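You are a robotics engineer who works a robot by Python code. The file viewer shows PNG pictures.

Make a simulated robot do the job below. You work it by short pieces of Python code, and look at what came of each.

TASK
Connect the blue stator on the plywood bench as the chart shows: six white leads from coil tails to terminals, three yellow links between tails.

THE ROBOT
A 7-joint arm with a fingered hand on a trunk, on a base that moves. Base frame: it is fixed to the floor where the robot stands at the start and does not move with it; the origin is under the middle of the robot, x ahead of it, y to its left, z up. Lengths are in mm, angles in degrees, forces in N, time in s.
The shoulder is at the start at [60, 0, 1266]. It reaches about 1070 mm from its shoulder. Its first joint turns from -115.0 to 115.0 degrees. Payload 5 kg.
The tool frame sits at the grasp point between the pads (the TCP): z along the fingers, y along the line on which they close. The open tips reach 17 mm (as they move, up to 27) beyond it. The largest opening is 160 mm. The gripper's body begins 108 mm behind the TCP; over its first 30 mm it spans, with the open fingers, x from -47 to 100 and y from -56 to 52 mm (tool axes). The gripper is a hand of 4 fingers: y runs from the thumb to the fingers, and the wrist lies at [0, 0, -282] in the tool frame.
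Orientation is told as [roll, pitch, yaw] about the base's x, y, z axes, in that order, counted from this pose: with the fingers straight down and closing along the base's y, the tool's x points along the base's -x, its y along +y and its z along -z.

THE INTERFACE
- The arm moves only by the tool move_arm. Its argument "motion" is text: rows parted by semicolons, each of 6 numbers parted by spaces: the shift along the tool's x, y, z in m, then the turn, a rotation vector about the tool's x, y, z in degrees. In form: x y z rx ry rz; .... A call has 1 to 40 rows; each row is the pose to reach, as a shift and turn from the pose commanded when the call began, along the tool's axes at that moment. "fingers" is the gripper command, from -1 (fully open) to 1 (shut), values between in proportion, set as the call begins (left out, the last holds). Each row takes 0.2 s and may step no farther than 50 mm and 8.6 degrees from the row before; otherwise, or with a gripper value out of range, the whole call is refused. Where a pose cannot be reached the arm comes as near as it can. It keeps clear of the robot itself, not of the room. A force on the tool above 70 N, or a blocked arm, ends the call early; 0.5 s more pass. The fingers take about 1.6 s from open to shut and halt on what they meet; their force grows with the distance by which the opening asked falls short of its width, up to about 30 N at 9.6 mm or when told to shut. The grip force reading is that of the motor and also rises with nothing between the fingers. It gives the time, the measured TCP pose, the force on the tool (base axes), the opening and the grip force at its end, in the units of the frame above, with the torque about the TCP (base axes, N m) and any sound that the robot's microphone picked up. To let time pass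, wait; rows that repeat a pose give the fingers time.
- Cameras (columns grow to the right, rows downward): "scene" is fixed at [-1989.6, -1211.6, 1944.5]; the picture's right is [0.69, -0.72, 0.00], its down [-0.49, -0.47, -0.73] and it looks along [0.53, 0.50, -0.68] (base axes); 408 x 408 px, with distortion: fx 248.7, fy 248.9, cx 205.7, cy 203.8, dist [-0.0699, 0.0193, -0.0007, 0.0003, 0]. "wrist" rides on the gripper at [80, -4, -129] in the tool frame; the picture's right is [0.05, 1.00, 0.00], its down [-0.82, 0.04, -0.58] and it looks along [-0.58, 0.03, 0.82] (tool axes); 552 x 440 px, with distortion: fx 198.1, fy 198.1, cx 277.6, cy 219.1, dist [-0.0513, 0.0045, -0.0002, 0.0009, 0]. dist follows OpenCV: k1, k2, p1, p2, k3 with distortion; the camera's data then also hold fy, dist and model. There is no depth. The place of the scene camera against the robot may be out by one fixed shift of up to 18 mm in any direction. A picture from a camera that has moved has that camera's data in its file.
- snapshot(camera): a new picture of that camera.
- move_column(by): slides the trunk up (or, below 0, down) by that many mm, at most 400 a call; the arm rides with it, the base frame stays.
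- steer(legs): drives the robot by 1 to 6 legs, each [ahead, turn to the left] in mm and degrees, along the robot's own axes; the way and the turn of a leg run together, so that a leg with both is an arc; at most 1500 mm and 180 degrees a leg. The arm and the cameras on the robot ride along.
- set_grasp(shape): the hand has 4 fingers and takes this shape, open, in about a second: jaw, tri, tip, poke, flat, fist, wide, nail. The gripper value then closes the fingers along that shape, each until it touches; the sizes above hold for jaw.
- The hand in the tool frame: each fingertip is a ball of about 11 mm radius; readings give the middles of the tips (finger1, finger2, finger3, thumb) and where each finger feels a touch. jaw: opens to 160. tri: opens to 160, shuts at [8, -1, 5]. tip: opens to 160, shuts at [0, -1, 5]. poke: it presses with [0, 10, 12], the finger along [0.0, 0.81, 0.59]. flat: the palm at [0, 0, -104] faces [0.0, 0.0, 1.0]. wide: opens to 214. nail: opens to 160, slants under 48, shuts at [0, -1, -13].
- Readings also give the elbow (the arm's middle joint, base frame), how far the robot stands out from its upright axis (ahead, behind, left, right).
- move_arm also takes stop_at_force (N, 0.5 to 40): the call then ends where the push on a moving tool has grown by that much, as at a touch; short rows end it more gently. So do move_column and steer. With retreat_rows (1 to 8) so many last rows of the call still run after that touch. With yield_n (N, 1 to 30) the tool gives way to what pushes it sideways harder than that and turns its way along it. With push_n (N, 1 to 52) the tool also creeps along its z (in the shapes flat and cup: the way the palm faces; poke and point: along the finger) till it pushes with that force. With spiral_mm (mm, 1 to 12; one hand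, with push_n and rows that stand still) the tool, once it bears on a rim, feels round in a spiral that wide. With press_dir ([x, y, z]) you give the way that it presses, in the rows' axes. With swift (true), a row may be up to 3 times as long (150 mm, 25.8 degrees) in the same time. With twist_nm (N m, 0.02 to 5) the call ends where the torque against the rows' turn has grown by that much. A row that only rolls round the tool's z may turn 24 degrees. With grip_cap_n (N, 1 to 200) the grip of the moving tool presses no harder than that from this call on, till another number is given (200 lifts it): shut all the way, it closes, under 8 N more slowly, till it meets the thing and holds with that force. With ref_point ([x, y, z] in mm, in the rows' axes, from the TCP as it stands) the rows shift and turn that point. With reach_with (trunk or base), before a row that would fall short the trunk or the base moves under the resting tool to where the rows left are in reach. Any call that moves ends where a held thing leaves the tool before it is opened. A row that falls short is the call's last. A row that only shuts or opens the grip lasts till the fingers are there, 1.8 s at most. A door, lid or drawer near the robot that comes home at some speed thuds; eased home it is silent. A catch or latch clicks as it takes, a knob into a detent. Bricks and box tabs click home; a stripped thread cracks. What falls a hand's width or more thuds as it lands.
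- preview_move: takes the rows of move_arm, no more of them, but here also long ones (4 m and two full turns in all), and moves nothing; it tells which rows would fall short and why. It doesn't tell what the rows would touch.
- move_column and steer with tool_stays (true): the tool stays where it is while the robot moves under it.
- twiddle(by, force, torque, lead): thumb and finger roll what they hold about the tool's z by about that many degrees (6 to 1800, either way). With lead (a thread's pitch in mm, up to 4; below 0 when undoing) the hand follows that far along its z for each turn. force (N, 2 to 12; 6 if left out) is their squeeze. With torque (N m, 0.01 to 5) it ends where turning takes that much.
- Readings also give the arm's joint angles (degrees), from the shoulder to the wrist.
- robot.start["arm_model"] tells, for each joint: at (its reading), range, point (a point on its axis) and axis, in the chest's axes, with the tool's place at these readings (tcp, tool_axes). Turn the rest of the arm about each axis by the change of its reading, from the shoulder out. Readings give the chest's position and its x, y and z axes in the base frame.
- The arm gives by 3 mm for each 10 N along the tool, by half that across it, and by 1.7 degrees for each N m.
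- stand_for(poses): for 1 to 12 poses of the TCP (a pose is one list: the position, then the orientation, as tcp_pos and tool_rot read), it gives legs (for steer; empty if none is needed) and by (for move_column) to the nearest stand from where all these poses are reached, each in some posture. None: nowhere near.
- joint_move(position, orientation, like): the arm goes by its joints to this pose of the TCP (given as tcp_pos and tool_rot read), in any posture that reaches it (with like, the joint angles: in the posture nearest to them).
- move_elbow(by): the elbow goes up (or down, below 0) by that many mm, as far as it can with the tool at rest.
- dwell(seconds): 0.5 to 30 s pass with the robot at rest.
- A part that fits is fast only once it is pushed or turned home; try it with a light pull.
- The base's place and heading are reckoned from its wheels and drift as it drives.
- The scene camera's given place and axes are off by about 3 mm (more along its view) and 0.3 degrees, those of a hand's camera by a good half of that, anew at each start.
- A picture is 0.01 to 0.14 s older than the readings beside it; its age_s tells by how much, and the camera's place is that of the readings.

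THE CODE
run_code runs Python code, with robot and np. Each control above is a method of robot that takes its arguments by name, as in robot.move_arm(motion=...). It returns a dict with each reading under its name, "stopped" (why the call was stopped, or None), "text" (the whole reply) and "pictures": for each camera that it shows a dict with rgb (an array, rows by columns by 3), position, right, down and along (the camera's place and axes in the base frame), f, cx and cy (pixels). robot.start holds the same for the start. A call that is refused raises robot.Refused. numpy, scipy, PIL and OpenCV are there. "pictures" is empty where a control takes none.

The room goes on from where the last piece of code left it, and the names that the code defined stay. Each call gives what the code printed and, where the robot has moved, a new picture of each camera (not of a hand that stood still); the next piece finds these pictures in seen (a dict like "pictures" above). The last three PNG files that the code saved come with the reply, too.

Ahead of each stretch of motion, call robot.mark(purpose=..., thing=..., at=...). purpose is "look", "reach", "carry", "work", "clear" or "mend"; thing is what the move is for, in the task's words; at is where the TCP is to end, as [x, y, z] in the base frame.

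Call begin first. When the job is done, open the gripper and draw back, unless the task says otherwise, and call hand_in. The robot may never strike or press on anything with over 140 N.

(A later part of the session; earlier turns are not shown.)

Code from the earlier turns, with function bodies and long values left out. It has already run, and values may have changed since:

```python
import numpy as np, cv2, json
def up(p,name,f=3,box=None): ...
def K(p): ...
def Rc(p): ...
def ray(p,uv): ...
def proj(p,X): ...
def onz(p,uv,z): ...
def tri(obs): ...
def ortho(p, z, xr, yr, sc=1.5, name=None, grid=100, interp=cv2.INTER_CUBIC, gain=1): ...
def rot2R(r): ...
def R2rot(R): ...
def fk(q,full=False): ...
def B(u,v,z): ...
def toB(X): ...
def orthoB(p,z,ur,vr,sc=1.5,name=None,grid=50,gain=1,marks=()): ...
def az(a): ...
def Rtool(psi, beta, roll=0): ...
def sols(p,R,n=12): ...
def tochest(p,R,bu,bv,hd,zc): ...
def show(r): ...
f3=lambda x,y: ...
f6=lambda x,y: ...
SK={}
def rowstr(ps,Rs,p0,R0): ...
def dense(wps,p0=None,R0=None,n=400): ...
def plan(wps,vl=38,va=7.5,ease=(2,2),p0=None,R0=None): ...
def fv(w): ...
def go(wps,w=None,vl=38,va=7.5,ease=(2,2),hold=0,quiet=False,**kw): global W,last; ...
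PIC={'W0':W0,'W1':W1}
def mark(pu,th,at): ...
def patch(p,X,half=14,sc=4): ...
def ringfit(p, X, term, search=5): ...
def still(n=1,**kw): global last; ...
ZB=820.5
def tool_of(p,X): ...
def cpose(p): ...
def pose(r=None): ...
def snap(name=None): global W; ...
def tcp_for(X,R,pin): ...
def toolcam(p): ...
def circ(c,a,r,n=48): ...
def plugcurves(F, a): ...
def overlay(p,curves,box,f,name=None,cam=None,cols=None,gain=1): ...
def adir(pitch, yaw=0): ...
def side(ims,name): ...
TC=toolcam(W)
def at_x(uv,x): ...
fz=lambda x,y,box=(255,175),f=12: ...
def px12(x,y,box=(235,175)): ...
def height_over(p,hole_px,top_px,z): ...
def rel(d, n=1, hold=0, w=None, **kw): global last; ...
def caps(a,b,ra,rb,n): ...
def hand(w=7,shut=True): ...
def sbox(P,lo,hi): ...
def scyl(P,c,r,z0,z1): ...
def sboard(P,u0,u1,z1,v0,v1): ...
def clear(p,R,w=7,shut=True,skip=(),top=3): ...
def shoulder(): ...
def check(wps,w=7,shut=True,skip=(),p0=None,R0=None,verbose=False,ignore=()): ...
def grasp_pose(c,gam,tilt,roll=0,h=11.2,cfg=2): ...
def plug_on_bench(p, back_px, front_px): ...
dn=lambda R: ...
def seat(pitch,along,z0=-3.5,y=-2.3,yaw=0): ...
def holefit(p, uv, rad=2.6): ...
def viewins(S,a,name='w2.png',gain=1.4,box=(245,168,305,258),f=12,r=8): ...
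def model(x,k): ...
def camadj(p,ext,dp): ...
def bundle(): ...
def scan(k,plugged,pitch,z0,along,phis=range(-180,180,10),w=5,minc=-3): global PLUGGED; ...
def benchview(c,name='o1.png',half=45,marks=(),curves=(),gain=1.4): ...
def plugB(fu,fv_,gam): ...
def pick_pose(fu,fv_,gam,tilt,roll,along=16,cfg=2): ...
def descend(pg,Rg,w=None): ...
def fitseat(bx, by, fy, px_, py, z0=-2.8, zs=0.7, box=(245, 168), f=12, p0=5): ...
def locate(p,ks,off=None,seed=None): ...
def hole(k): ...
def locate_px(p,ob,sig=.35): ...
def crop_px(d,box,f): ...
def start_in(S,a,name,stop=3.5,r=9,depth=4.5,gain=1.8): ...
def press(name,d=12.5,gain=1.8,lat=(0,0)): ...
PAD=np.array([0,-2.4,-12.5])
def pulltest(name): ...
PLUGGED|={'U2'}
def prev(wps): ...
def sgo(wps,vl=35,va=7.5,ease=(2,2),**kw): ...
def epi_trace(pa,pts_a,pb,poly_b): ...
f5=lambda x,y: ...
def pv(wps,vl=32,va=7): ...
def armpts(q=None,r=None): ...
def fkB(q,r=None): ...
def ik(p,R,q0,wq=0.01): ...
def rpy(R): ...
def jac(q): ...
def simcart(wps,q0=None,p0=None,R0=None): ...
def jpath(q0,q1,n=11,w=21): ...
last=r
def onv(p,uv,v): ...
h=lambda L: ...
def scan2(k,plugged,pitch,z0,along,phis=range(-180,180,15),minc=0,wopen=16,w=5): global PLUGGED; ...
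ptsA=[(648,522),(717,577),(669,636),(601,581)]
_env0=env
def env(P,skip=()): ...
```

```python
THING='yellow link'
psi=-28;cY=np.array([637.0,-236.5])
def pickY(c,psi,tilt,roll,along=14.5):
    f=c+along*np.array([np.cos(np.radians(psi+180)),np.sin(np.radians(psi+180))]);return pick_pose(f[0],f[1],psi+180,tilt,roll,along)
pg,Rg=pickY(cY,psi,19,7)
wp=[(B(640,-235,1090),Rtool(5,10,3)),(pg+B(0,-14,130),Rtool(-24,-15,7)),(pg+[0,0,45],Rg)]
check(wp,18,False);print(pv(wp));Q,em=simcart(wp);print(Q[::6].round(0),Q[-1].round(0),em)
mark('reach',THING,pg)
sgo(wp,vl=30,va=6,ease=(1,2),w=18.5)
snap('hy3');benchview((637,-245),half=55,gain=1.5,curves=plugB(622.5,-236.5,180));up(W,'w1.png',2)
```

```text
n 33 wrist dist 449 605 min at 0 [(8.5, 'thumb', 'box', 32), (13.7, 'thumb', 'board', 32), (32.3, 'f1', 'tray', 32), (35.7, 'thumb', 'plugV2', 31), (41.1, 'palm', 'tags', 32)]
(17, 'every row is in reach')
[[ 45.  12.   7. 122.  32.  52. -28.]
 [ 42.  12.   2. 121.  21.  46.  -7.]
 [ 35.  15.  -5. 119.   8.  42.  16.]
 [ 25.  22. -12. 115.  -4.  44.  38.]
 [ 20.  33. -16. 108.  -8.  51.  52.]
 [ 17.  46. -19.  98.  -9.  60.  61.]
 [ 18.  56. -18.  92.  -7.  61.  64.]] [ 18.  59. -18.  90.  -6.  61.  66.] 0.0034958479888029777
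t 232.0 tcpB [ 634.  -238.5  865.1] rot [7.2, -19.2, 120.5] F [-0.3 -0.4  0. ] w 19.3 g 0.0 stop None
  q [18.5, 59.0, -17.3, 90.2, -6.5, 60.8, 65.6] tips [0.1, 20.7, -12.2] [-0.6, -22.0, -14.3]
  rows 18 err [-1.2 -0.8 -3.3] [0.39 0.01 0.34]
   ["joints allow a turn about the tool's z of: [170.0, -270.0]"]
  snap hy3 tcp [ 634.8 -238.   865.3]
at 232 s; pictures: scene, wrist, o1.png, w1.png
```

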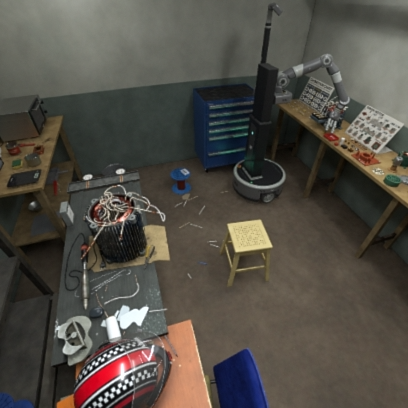

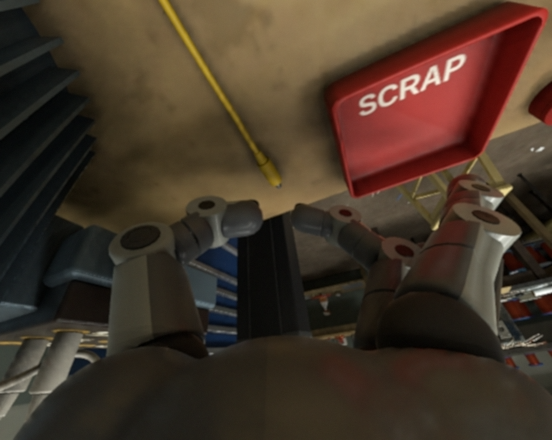

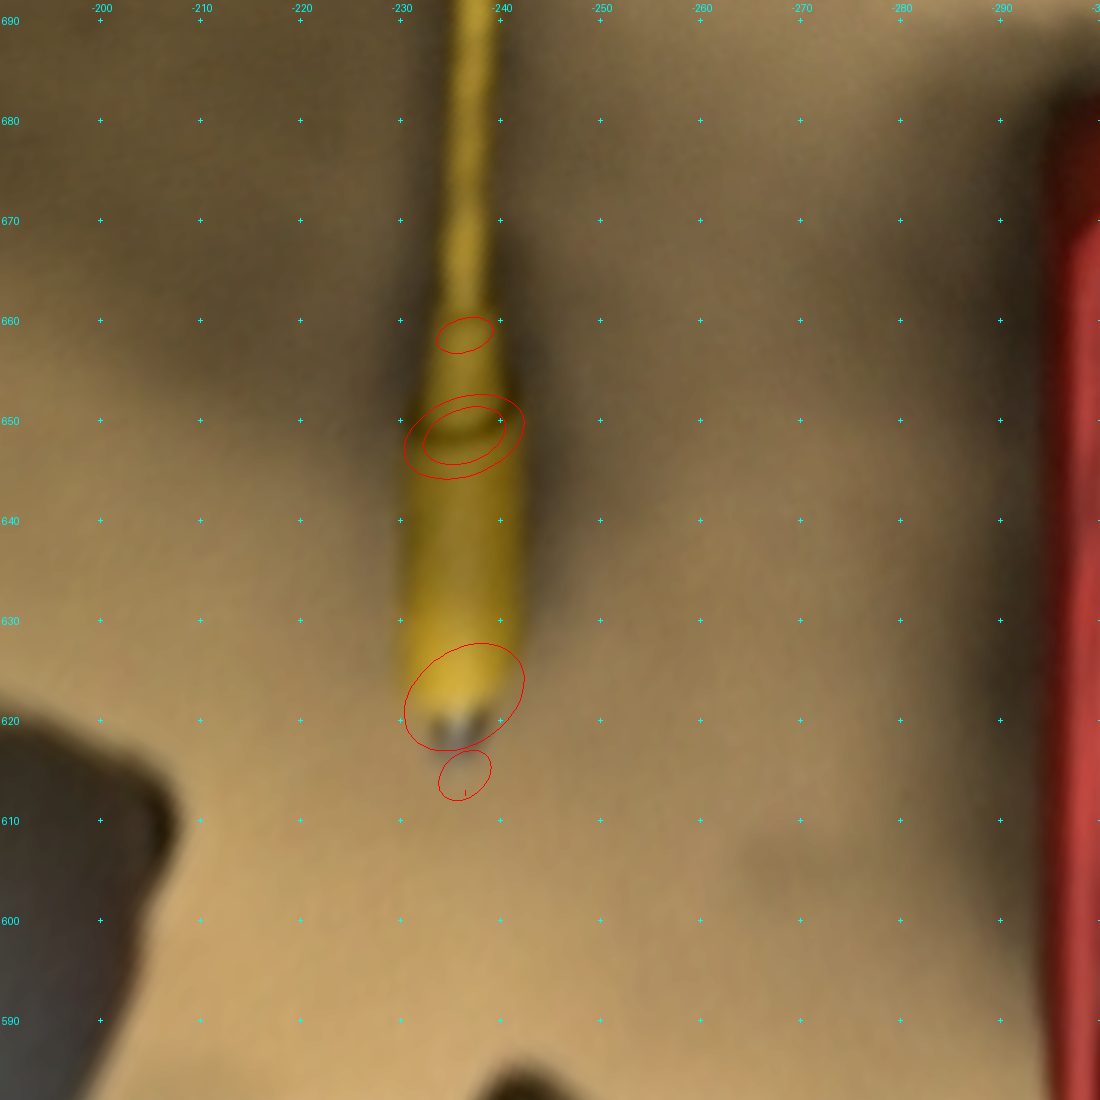

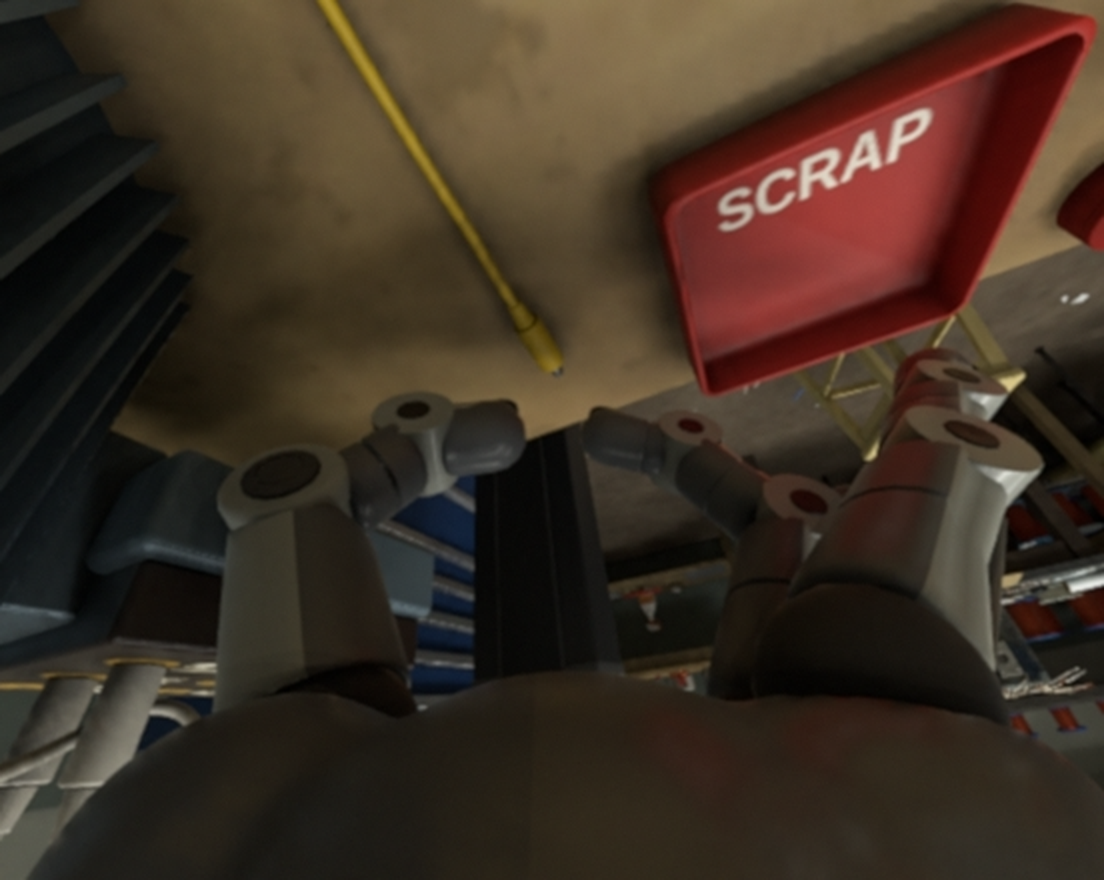

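```python
for A_,B_ in zip(h([(662,203),(1093,22),(963,315),(706,395)]),[(280+x/8-.5,240+y/8-.5) for x,y in [(348,172),(626,388),(436,634),(166,420)]]):
    X,e=tri([(W,A_),(PIC['r11'],B_)])[:2];print(toB(X).round(1),np.round(e,1).tolist())
for psi in (-26,-28,-30):
    pg,Rg=pickY(np.array([639.5,-236]),psi,19,7);print(psi,[x for x in clear(pg,Rg,18,False,top=4) if x[2]!='bench'],[x for x in clear(pg,Rg,5,True,top=4) if x[2]!='bench'][:1])
```

```text
[ 678.6 -295.5  836.9] [[-1.7, -0.1], [0.2, 0.4]]
[ 677.5 -403.2  842. ] [[0.2, -0.1], [-0.0, -0.0]]
[ 583.3 -400.9  845.5] [[-1.2, 0.3], [0.3, 0.1]]
[ 586.3 -294.7  843.1] [[-1.1, -0.0], [0.3, 0.3]]
-26 [(2.7, 'f2', 'tray'), (7.9, 'thumb', 'box'), (22.3, 'palm', 'board')] [(-0.5, 'f3', 'tray')]
-28 [(3.1, 'f2', 'tray'), (9.5, 'thumb', 'box'), (23.4, 'palm', 'board')] [(1.9, 'f3', 'tray')]
-30 [(3.5, 'f2', 'tray'), (11.1, 'thumb', 'box'), (24.6, 'palm', 'board')] [(4.3, 'f3', 'tray')]
at 232 s; pictures: none, as the robot has not moved
```

```python
pg,Rg=pickY(np.array([639.5,-236]),-29,19,7)
mark('reach',THING,pg)
descend(pg,Rg)
snap('gy3');side([overlay(W,[],(215,160,335,260),6,gain=1.8)],'w2.png')
```

```text
["joints allow a turn about the tool's z of: [160.0, -270.0]"]
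t 234.5 tcpB [ 636.6 -236.   822.3] rot [7.4, -18.8, 119.3] F [0.1 1.1 1.4] w 18.5 g 0.0 stop stopped in row 4: the force on the tool changed by as much as was asked; the commanded pose now lies on the row's line, as far along as the tool got
  q [18.9, 64.1, -16.7, 87.6, -4.0, 57.6, 67.7] tips [0.1, 20.7, -12.2] [-0.6, -22.0, -14.3]
  rows 4 err [-1.2  1.1  4.9] [-0.05 -0.03  0.2 ]
   ['touch: [-, -, -, [8.0, -23.2, -2.2]]', "joints allow a turn about the tool's z of: [160.0, -270.0]", "stopped in row 4: the force on the tool changed by as much as was asked; the commanded pose now lies on the row's line, as far along as the tool got"]
  expected z 823.4 torque [0.02, -0.05, 0.02] [[30.0, 124.1, -13.5], [0.1, 20.7, -12.2], [-29.7, 125.7, -14.9], [-0.6, -22.0, -14.3]]
  snap gy3 tcp [ 636.8 -236.2  823.9]
at 234 s; pictures: scene, wrist, w2.png
```

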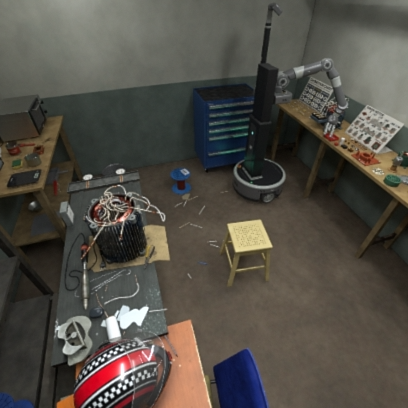

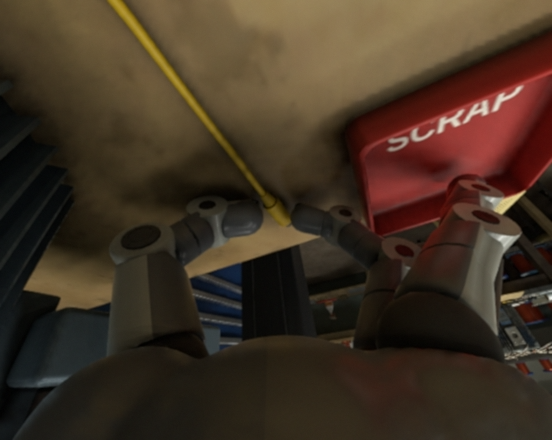

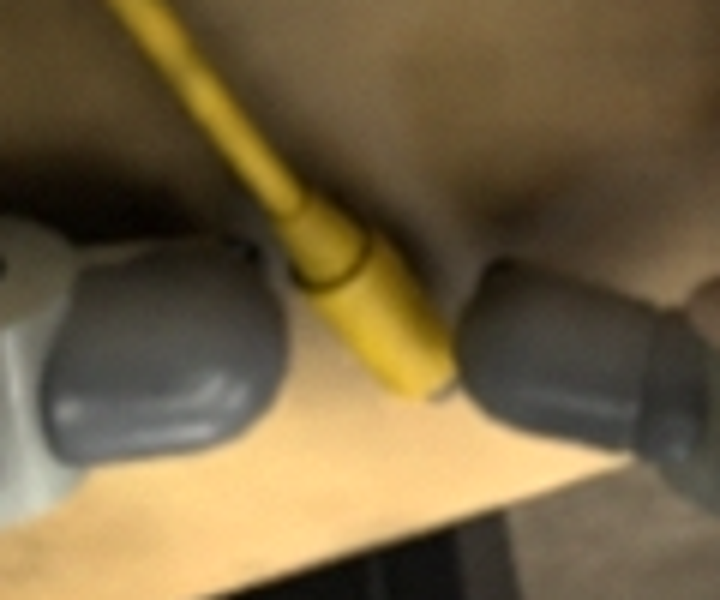

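```python
still(3,fingers=1,push_n=4,press_dir=dn(Rg),grip_cap_n=7)
t,R=pose();mark('carry',THING,t+[0,0,42])
go([(t+B(0,-1,42),Rg)],vl=10,ease=(1,1))
snap('ly3');side([overlay(W,[],(245,168,305,258),12,gain=2.0)],'w2.png')
```

```text
t 236.6 tcpB [ 636.3 -238.   822. ] rot [8.3, -18.5, 118.7] F [-0.2 -1.1  5.1] w 5.4 g 6.7 stop None
  q [18.3, 64.2, -17.2, 87.8, -4.1, 57.2, 68.5] tips [-0.4, 12.3, -11.8] [0.0, -17.1, -15.5]
   ['touch: [[33.4, 110.0, 3.0], [-4.1, 4.3, -4.2], -, [-0.2, -7.4, -5.5]]']
t 238.3 tcpB [ 636.4 -240.   862.3] rot [6.9, -19.3, 119.4] F [ 0.1 -0.5  1.1] w 4.2 g 2.9 stop None
  q [18.7, 59.8, -17.6, 89.2, -5.6, 61.6, 65.5] tips [-0.4, 12.3, -11.8] [0.2, -16.0, -13.7]
  rows 6 err [ 0.1 -0.9 -1.7] [ 0.62 -0.19  0.14]
   ['touch: [-, [-1.0, 4.2, -2.9], -, [1.6, -7.6, -3.1]]', "joints allow a turn about the tool's z of: [170.0, -270.0]"]
  snap ly3 tcp [ 636.3 -240.1  862.6]
at 238 s; pictures: scene, wrist, w2.png
```

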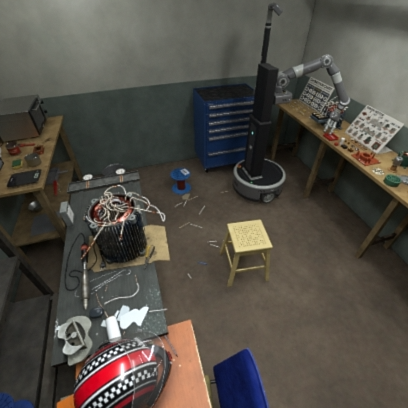

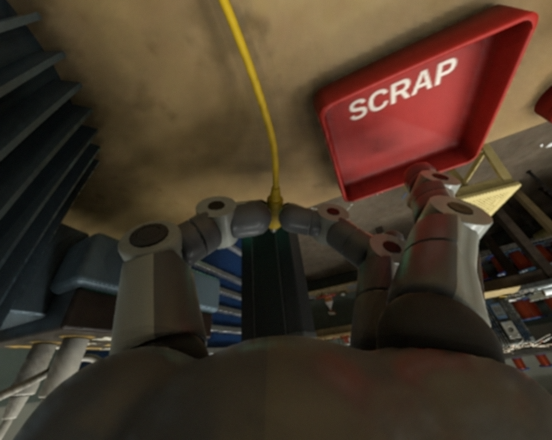

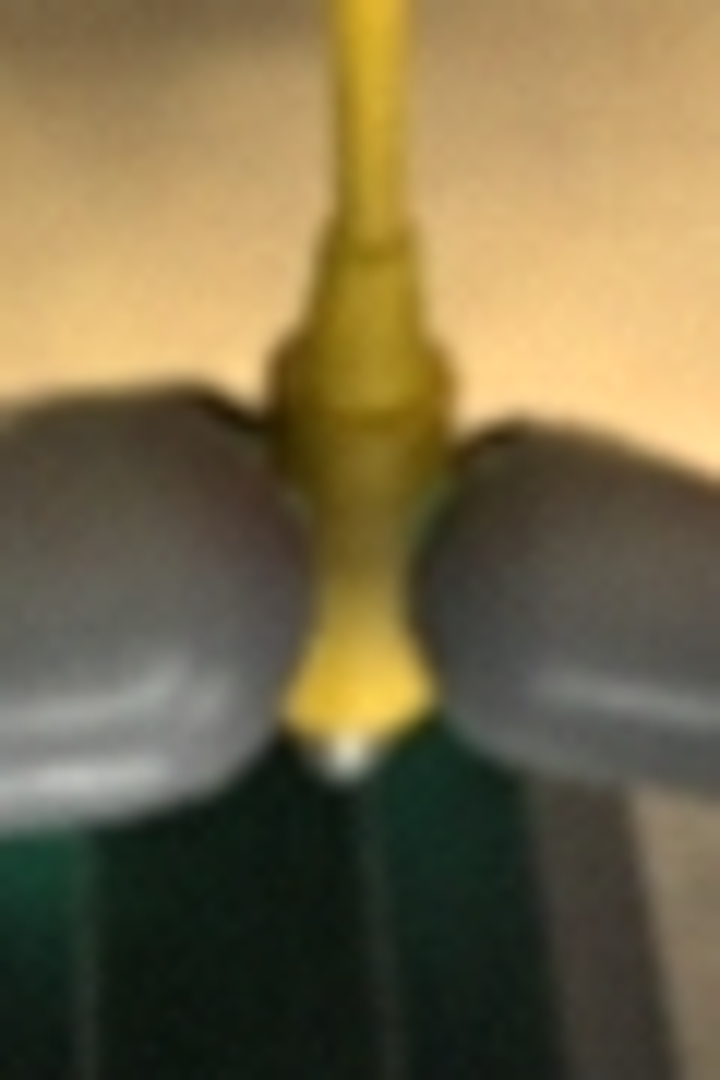

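```python
Re=Rtool(-20,-18,-2);G=np.array([0,-2.2,-3.0]);pe=B(538,-232,826.8)-Re@G
R2=Rtool(-20,-30,-4);p2=B(540,-232,825)-R2@PAD
print(clear(pe,Re,4),clear(pe,Re,15,False),clear(p2,R2,15,False),clear(p2,R2,5,True))
wp=[(B(585,-237,862),Rtool(-27,-19,5)),(pe+B(4,0,18),Re),(pe,Re)];check(wp,4);print(pv(wp))
mark('carry',THING,pe)
sgo(wp,vl=16,va=4,ease=(1,2))
snap('ey3');up(W,'w1.png',2);side([overlay(W,[],(245,168,305,258),12,gain=2.0)],'w2.png')
```

```text
[(13.5, 'thumb', 'bench'), (20.0, 'thumb', 'box'), (23.6, 'f1', 'tray')] [(12.9, 'thumb', 'bench'), (16.6, 'thumb', 'box'), (23.6, 'f1', 'tray')] [(3.8, 'thumb', 'bench'), (6.1, 'f1', 'tray'), (15.6, 'thumb', 'box')] [(4.5, 'thumb', 'bench'), (6.1, 'f1', 'tray'), (18.9, 'thumb', 'box')]
n 9 wrist dist 531 597 min at 7 [(1.6, 'f1', 'tray', 1), (10.3, 'thumb', 'box', 5), (13.5, 'thumb', 'bench', 8), (17.6, 'thumb', 'board', 4), (44.6, 'thumb', 'plugW1', 3)]
(6, 'every row is in reach')
t 240.8 tcpB [ 535.7 -231.3  824.3] rot [-2.3, -18.2, 131.2] F [-0.2  0.5  0.1] w 3.0 g 3.1 stop None
  q [29.5, 56.4, -11.8, 105.8, -0.2, 43.1, 51.7] tips [0.0, 11.9, -11.0] [0.2, -16.0, -13.7]
  rows 10 err [-0.7  2.4  0.4] [ 0.28 -0.   -0.01]
   ['touch: [-, [0.5, 3.7, -3.1], -, [0.6, -6.6, -1.2]]', "joints allow a turn about the tool's z of: [190.0, -270.0]"]
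  snap ey3 tcp [ 535.9 -231.3  824. ]
at 241 s; pictures: scene, wrist, w1.png, w2.png
```

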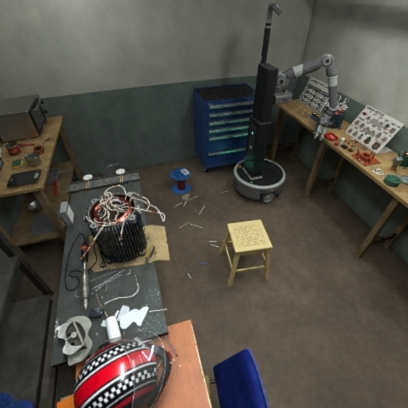

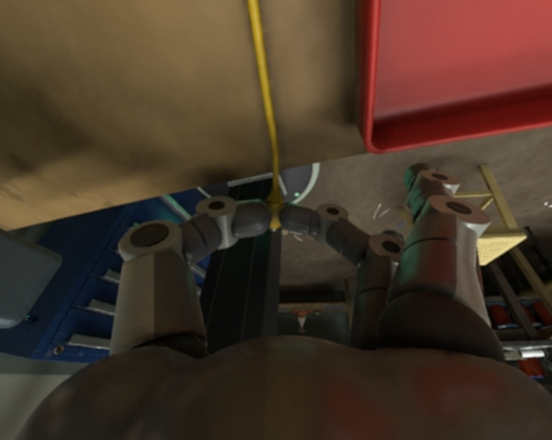

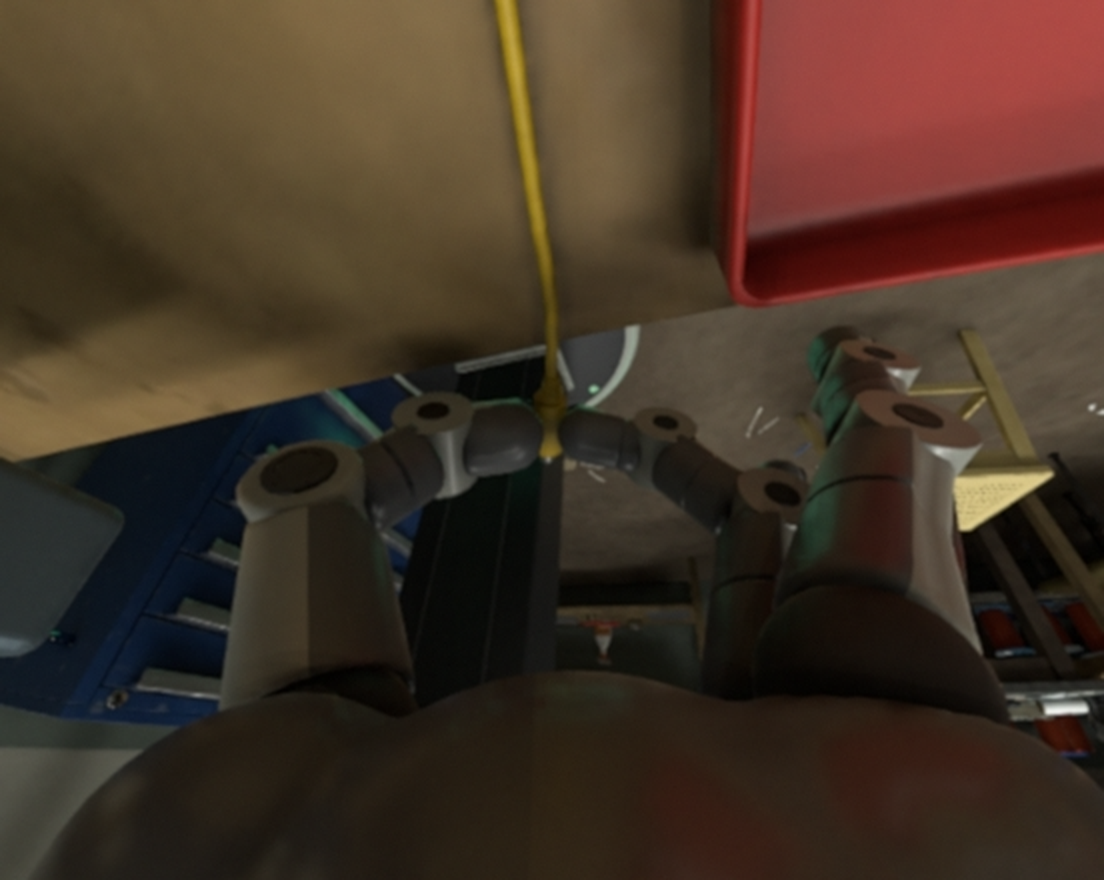

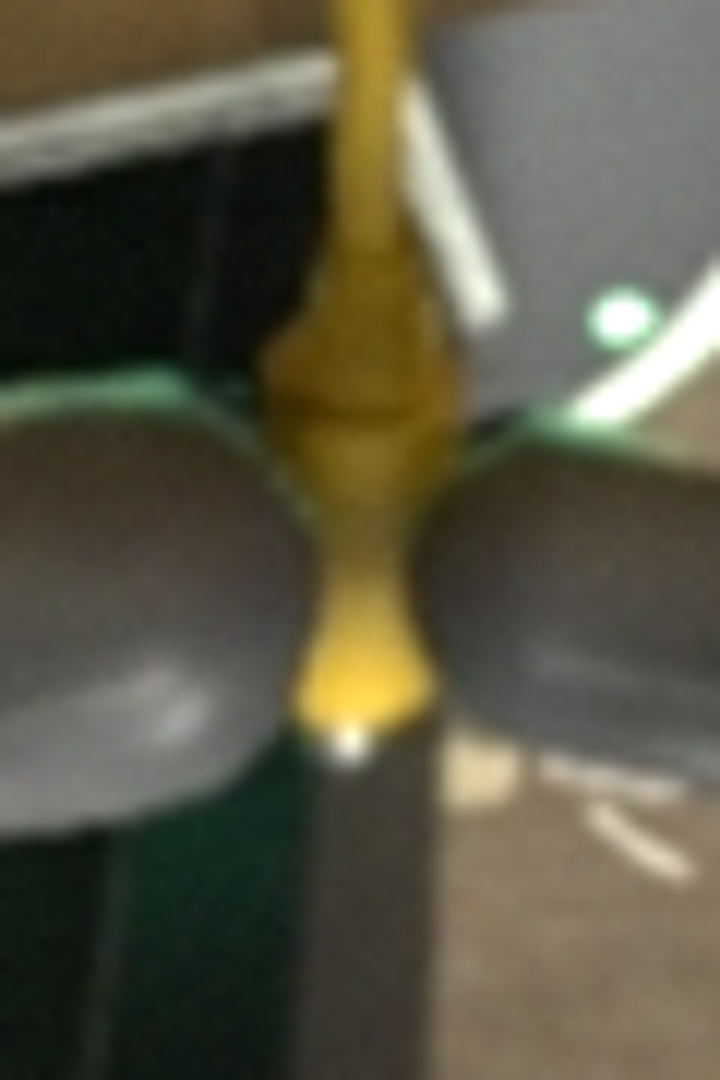

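```python
F,a,PIN=fitseat(363,422,732,347,np.nan,p0=10)
t,R=pose();print('plug centre',toB(t+R@(F-13*a)).round(1),'axis',toB(R@a).round(2))
mark('reach',THING,t-[0,0,12])
still(2,fingers=fv(16))
snap('ey3b');side([overlay(W,plugcurves(F,a),(245,168,305,258),12,cam=TC,gain=2.0),overlay(W,[],(215,130,335,310),6,gain=2.0)],'w2.png')
```

```text
seat pitch,along,z0,y,yaw [ 9.1 13.8 -2.8 -2.6  0.5] res [ 0.  0. -0. -0.]
plug centre [ 536.8 -229.   826.9] axis [-0.93  0.32  0.16]
t 242.3 tcpB [ 535.8 -231.2  824.3] rot [-2.3, -18.2, 131.3] F [ 0.7 -0.1  0.9] w 16.3 g 0.0 stop None
  q [29.5, 56.4, -11.8, 105.8, -0.2, 43.1, 51.7] tips [-0.2, 18.6, -12.0] [0.5, -21.7, -13.6]
   []
  snap ey3b tcp [ 535.9 -231.3  824. ]
at 242 s; pictures: scene, wrist, w2.png
```

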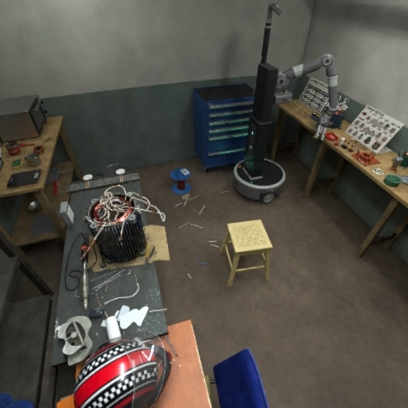

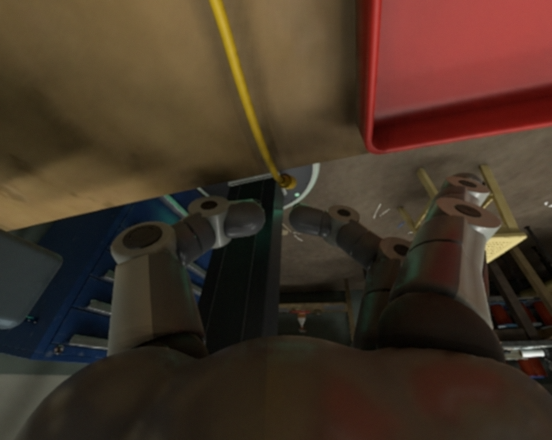

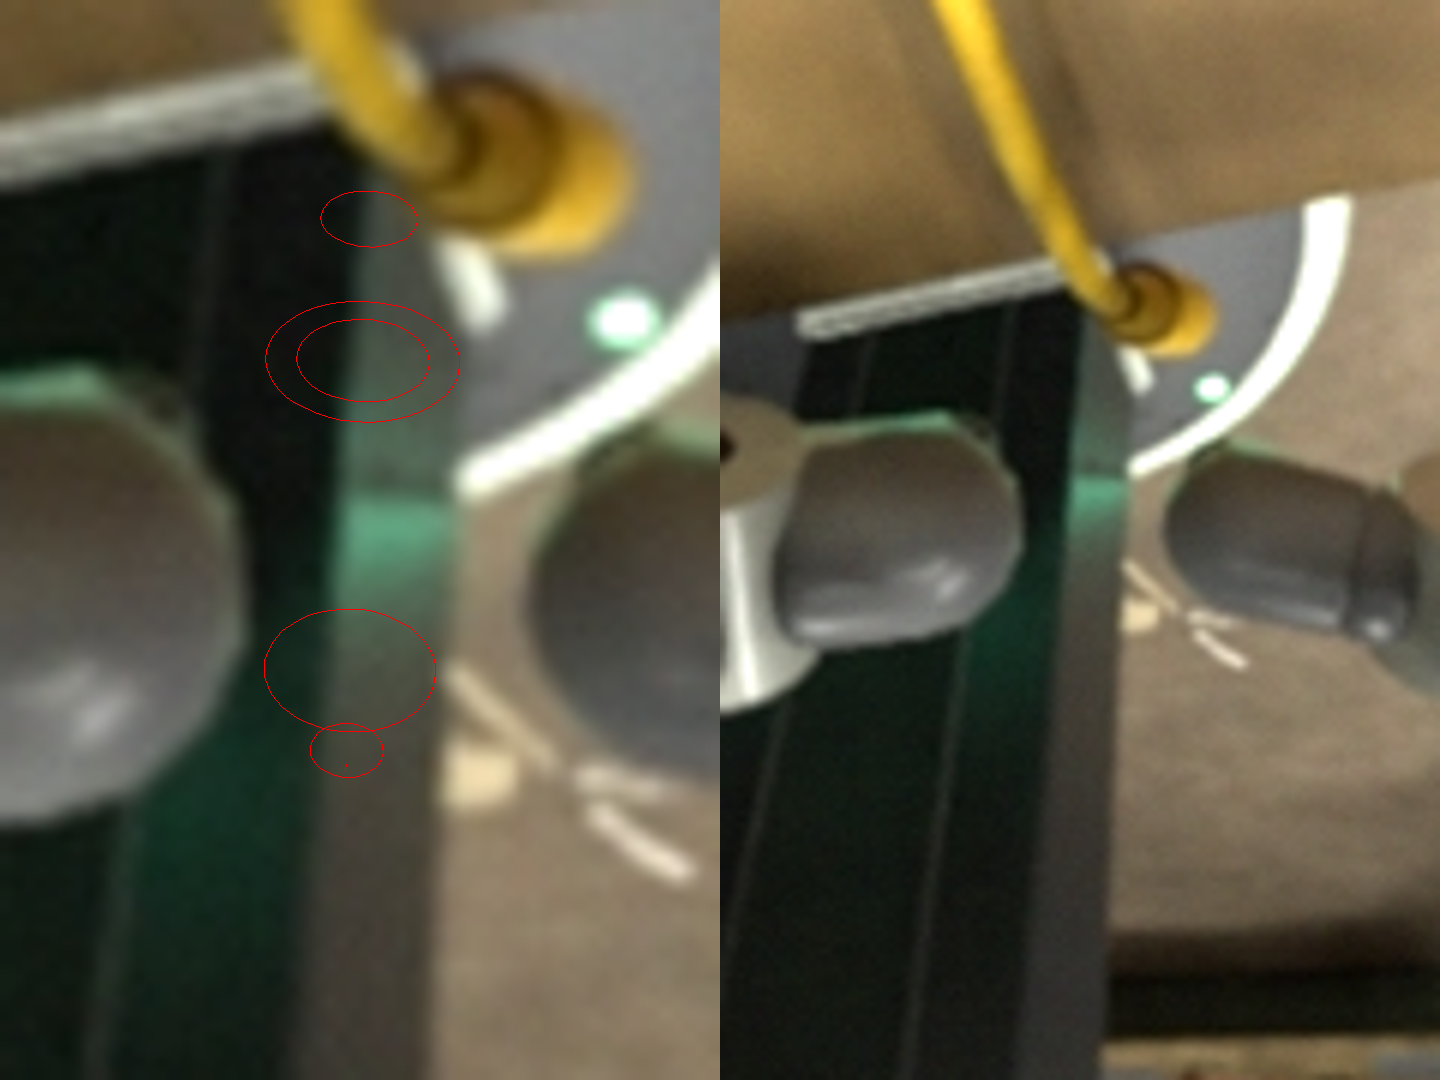

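```python
o=W['position'];print('cam',toB(o).round(1))
print('edge',[toB(onz(W,uv,ZB)).round(1) for uv in h([(200,415),(470,361),(640,326)])])
for nm,xy in (('back',(487,155)),('front',(560,180)),('boot',(440,150)),('cordedge',(335,40))):
    d=ray(W,px12(*xy,(245,168)));print(nm,[(k,toB(o+d*k).round(1).tolist()) for k in (140,150,155,160,165,175,185)])
side([overlay(W,[],(265,165,305,200),24,gain=1.8)],'w2.png')
```

```text
cam [ 645.1 -270.4  920.2]
edge [array([570.2, -76.2, 820.5]), array([ 567.4, -210.1,  820.5]), array([ 567.5, -267.4,  820.5])]
back [(140, [555.4, -242.2, 816.5]), (150, [549.0, -240.2, 809.1]), (155, [545.8, -239.2, 805.4]), (160, [542.5, -238.2, 801.7]), (165, [539.3, -237.2, 798.0]), (175, [532.9, -235.1, 790.6]), (185, [526.5, -233.1, 783.2])]
front [(140, [553.2, -246.0, 817.4]), (150, [546.7, -244.3, 810.0]), (155, [543.4, -243.4, 806.4]), (160, [540.1, -242.5, 802.7]), (165, [536.9, -241.7, 799.0]), (175, [530.3, -239.9, 791.7]), (185, [523.7, -238.2, 784.3])]
boot [(140, [556.3, -239.6, 816.4]), (150, [550.0, -237.4, 809.0]), (155, [546.8, -236.3, 805.3]), (160, [543.6, -235.2, 801.6]), (165, [540.5, -234.1, 797.9]), (175, [534.1, -231.9, 790.5]), (185, [527.8, -229.7, 783.0])]
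cordedge [(140, [562.7, -235.0, 812.7]), (150, [556.8, -232.5, 805.0]), (155, [553.8, -231.2, 801.2]), (160, [550.9, -230.0, 797.3]), (165, [548.0, -228.7, 793.5]), (175, [542.1, -226.2, 785.8]), (185, [536.2, -223.6, 778.1])]
at 242 s; pictures: w2.png
```

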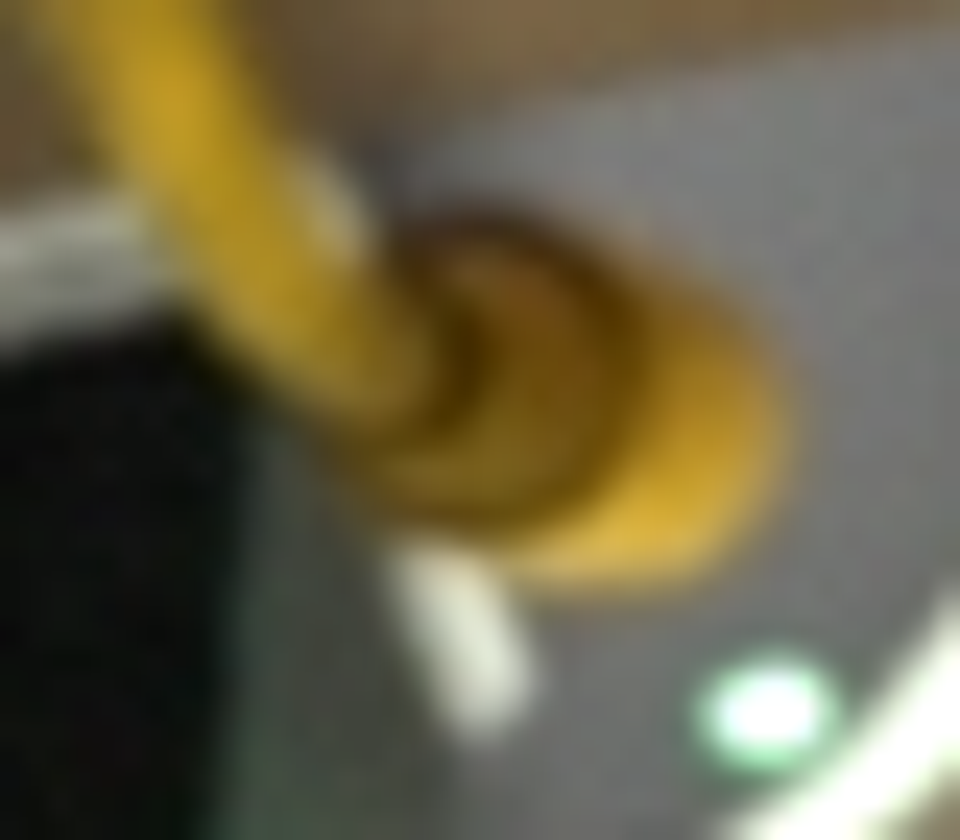

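```python
def Rgrip(a_w,pitch,side_dir):
    # tool frame that holds a plug with world axis a_w (toward the pin) at the given pitch; tool y as near side_dir as can be
    a_w=a_w/np.linalg.norm(a_w);y=side_dir-a_w*(side_dir@a_w);y/=np.linalg.norm(y)
    n=np.cross(a_w,y);p=np.radians(pitch)
    for s in (1,-1):
        x=-np.cos(p)*a_w+s*np.sin(p)*n;z=np.sin(p)*a_w+s*np.cos(p)*n
        if np.cross(x,y)@z>0.5: return np.array([x,y,z]).T
print(adir(30,0))
PA=PIC['ey3b'];obA={'back':px12(487,157,(245,168)),'front':px12(560,180,(245,168))}
bk=PA['position']+ray(PA,obA['back'])*158;fr=PA['position']+ray(PA,obA['front'])*183.4
aw=(fr-bk)/np.linalg.norm(fr-bk);print(toB(bk),toB(aw))
Rp=Rgrip(aw,36,B(-0.2,-0.96,0.18));print(toB(Rp.T).round(2))
gp=bk+aw*9;pp=gp-Rp@PAD;ph=pp-Rp[:,2]*36
print(clear(pp,Rp,20,False),clear(pp,Rp,5,True),toB(ph))
wp=[(ph,Rp)];check(wp,20,False);print(pv(wp))
```

```text
[-0.8660254  0.         0.5      ]
[ 543.73751605 -238.54165372  803.24738213] [-0.73007584  0.00292473 -0.68335987]
[[ 0.98 -0.16  0.14]
 [-0.19 -0.96  0.19]
 [ 0.1  -0.22 -0.97]]
[(7.9, 'thumb', 'bench'), (24.0, 'f1', 'tray'), (25.5, 'palm', 'box')] [(6.4, 'f1', 'bench'), (23.5, 'f1', 'tray'), (25.5, 'palm', 'box')] [ 534.30289986 -235.75406401  820.38197285]
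n 11 wrist dist 396 519 min at 10 [(12.7, 'thumb', 'bench', 3), (15.7, 'thumb', 'box', 0), (25.0, 'f1', 'tray', 0), (26.4, 'palm', 'board', 7), (60.5, 'palm', 'plugW1', 5)]
(7, 'every row is in reach')
at 243 s; pictures: scene, wrist
```

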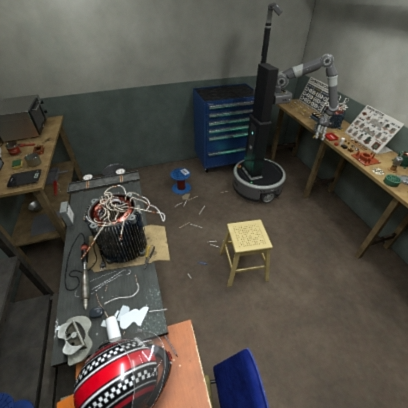

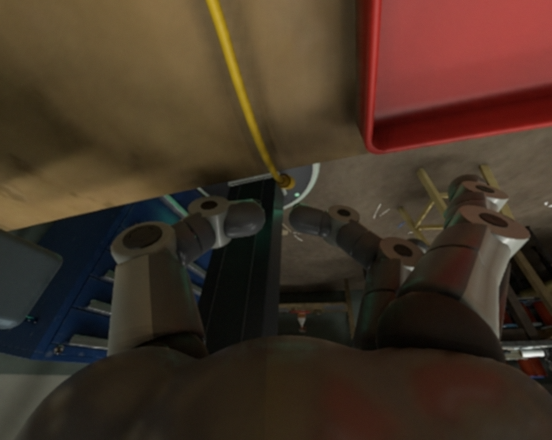

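```python
mark('reach',THING,pp)
sgo(wp,vl=14,va=6,ease=(1,1),w=21)
snap('ey3c');side([overlay(W,plugcurves(bk+26*aw,aw),(245,150,305,230),12,gain=2.0),overlay(W,[],(245,150,305,230),12,gain=2.0)],'w2.png')
```

```text
t 244.9 tcpB [ 534.3 -235.6  820.2] rot [11.4, 8.2, 140.8] F [0.4 0.5 0.9] w 19.4 g 0.1 stop None
  q [31.8, 49.7, -6.4, 130.7, 12.9, -14.6, 60.3] tips [0.2, 20.6, -11.2] [0.3, -23.1, -14.3]
  rows 7 err [ 0.   0.1 -0.2] [-0.18 -0.11 -0.39]
   ["joints allow a turn about the tool's z of: [180.0, -360.0]"]
  snap ey3c tcp [ 535.  -235.4  821.2]
at 245 s; pictures: scene, wrist, w2.png
```

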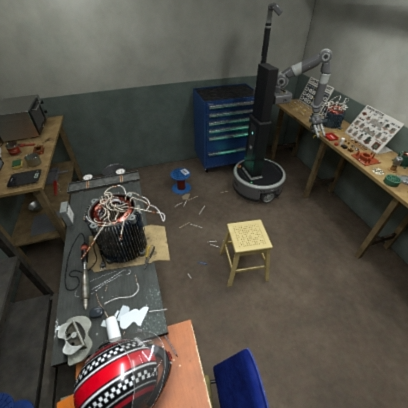

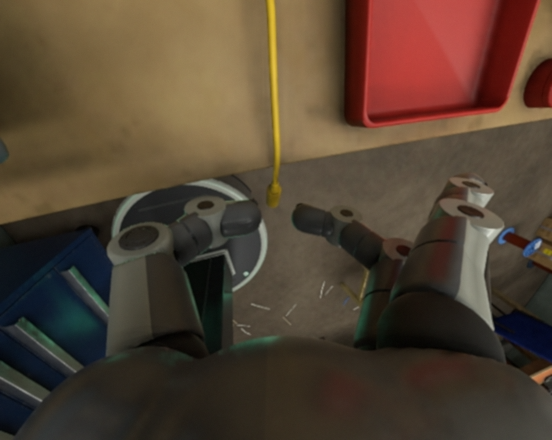

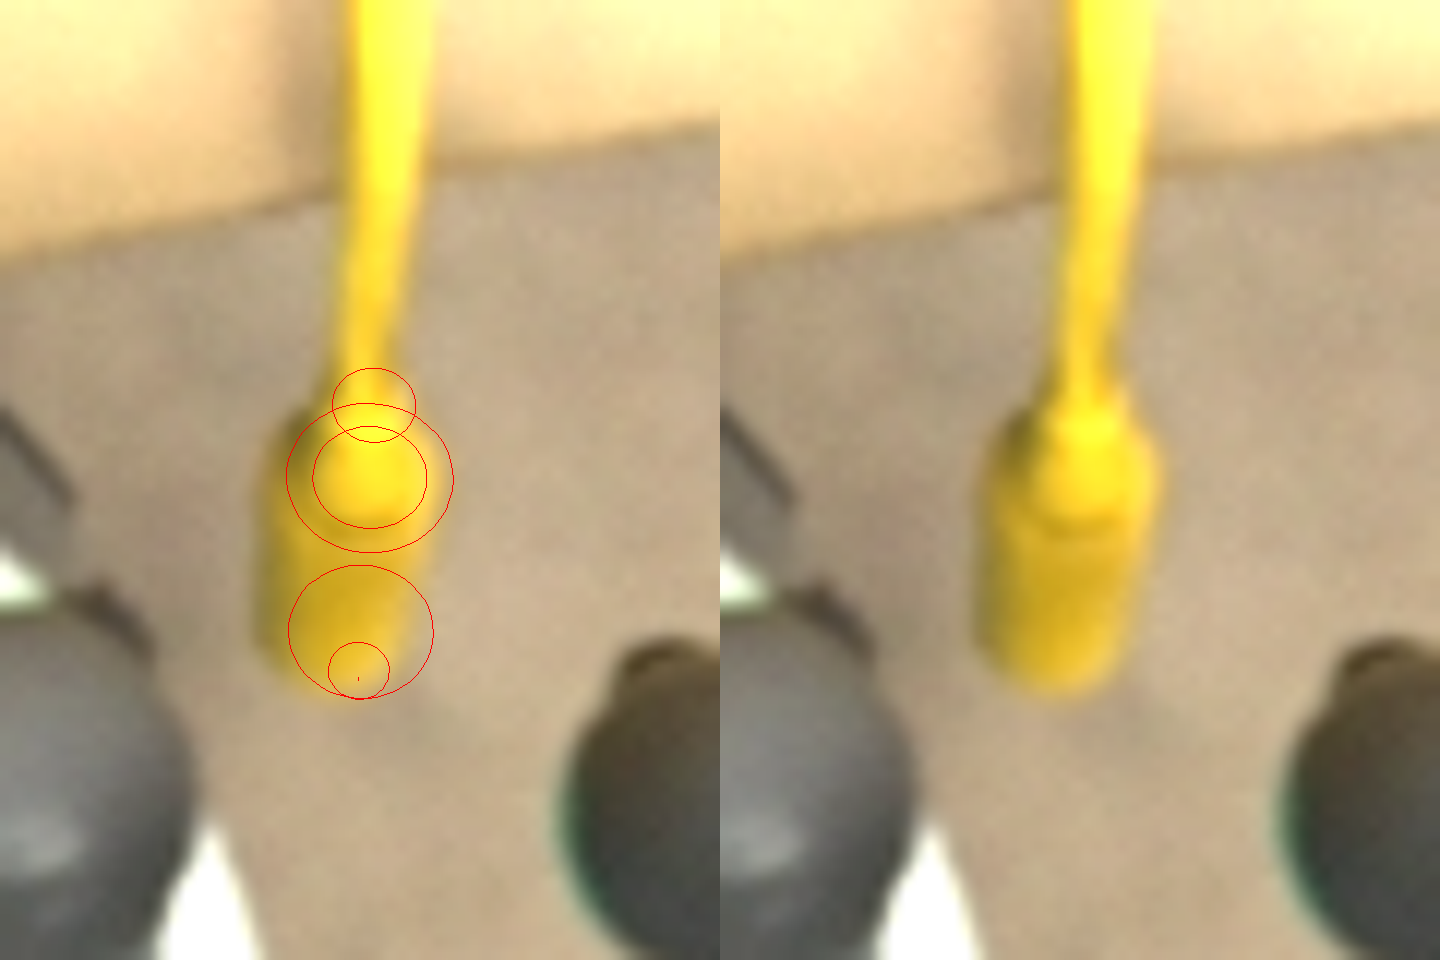

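```python
obB={'back':px12(356,472,(245,150)),'front':px12(333,635,(245,150))}
def near_on_B(k):
    X=tri([(PA,obA[k]),(W,obB[k])])[0];d=ray(W,obB[k]);return W['position']+d*((X-W['position'])@d)
bk=near_on_B('back');fr=near_on_B('front');aw=(fr-bk)/np.linalg.norm(fr-bk);print(toB(bk).round(1),toB(aw).round(2),np.linalg.norm(fr-bk))
t,R=pose();Rp=Rgrip(aw,36,R[:,1]);pp=bk+aw*8.5-Rp@PAD
print(clear(pp,Rp,20,False),clear(pp,Rp,5,True))
go([(pp,Rp)],vl=9,va=3,ease=(0,1),stop_at_force=4)
snap('ey3d');t,R=pose()
side([overlay(W,plugcurves(bk+26*aw,aw),(245,168,305,258),12,gain=1.8),overlay(W,[],(245,168,305,258),12,gain=1.8)],'w2.png')
```

```text
[ 544.1 -237.7  802.6] [-0.71  0.04 -0.7 ] 28.80577420658702
[(5.5, 'thumb', 'bench'), (27.0, 'f1', 'tray'), (27.2, 'palm', 'box')] [(6.8, 'thumb', 'bench'), (26.5, 'f1', 'tray'), (27.2, 'palm', 'box')]
t 246.9 tcpB [ 538.5 -242.3  782.9] rot [9.9, 8.9, 139.5] F [0.  0.  0.3] w 19.4 g 0.0 stop None
  q [36.1, 55.7, -3.8, 126.4, 12.0, -16.6, 61.1] tips [0.2, 20.6, -11.2] [0.3, -23.1, -14.3]
  rows 5 err [-0.5 -0.1 -2. ] [0.24 0.26 0.41]
   ["joints allow a turn about the tool's z of: [180.0, -340.0]"]
  snap ey3d tcp [ 537.9 -243.   783.9]
at 247 s; pictures: scene, wrist, w2.png
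```

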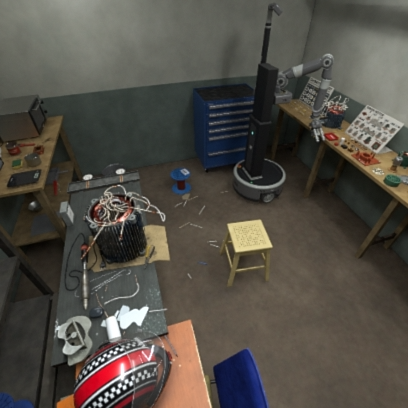

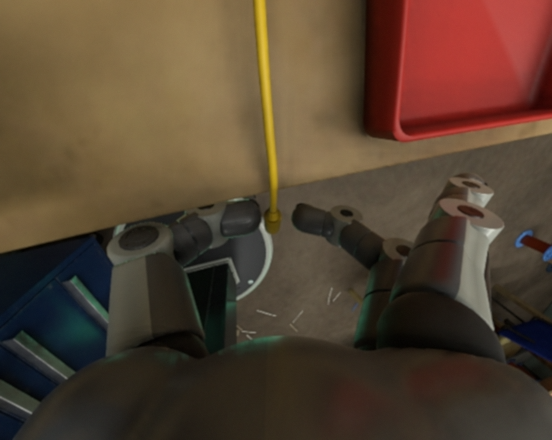

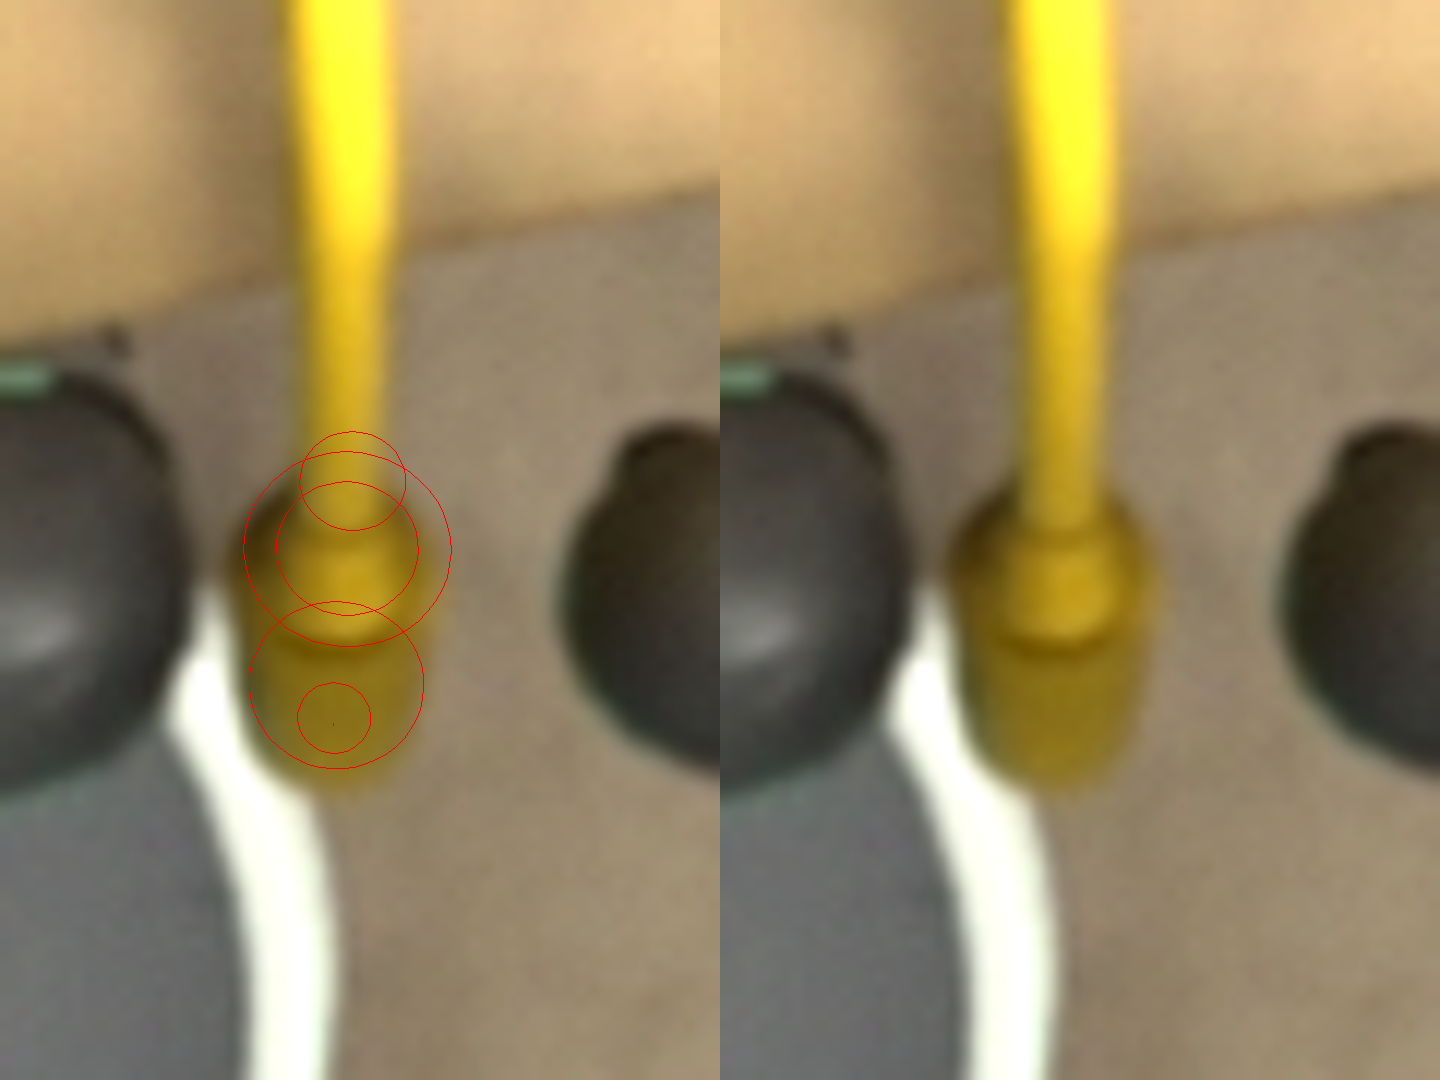

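```python
t,R=pose()
rel(-R[:,2]*1.2-R[:,1]*1.0,1,hold=1,fingers=1,grip_cap_n=20)
still(1,fingers=1,grip_cap_n=20) if last['width']>9 else None
snap('ey3e');side([overlay(W,[],(255,190,295,250),18,gain=2.0)],'w2.png')
```

```text
t 247.8 tcpB [ 538.  -241.3  784.1] rot [10.0, 8.9, 139.6] F [-0.   0.4  1. ] w 8.4 g 20.1 stop None
  q [35.7, 55.4, -3.8, 126.6, 12.2, -16.6, 61.1] tips [-0.8, 14.6, -12.4] [0.2, -17.7, -13.7]
   ['touch: [-, [-1.6, 5.7, -11.6], -, [0.4, -5.9, -14.2]]']
  snap ey3e tcp [ 539.2 -242.1  784.9]
at 248 s; pictures: scene, wrist, w2.png
```

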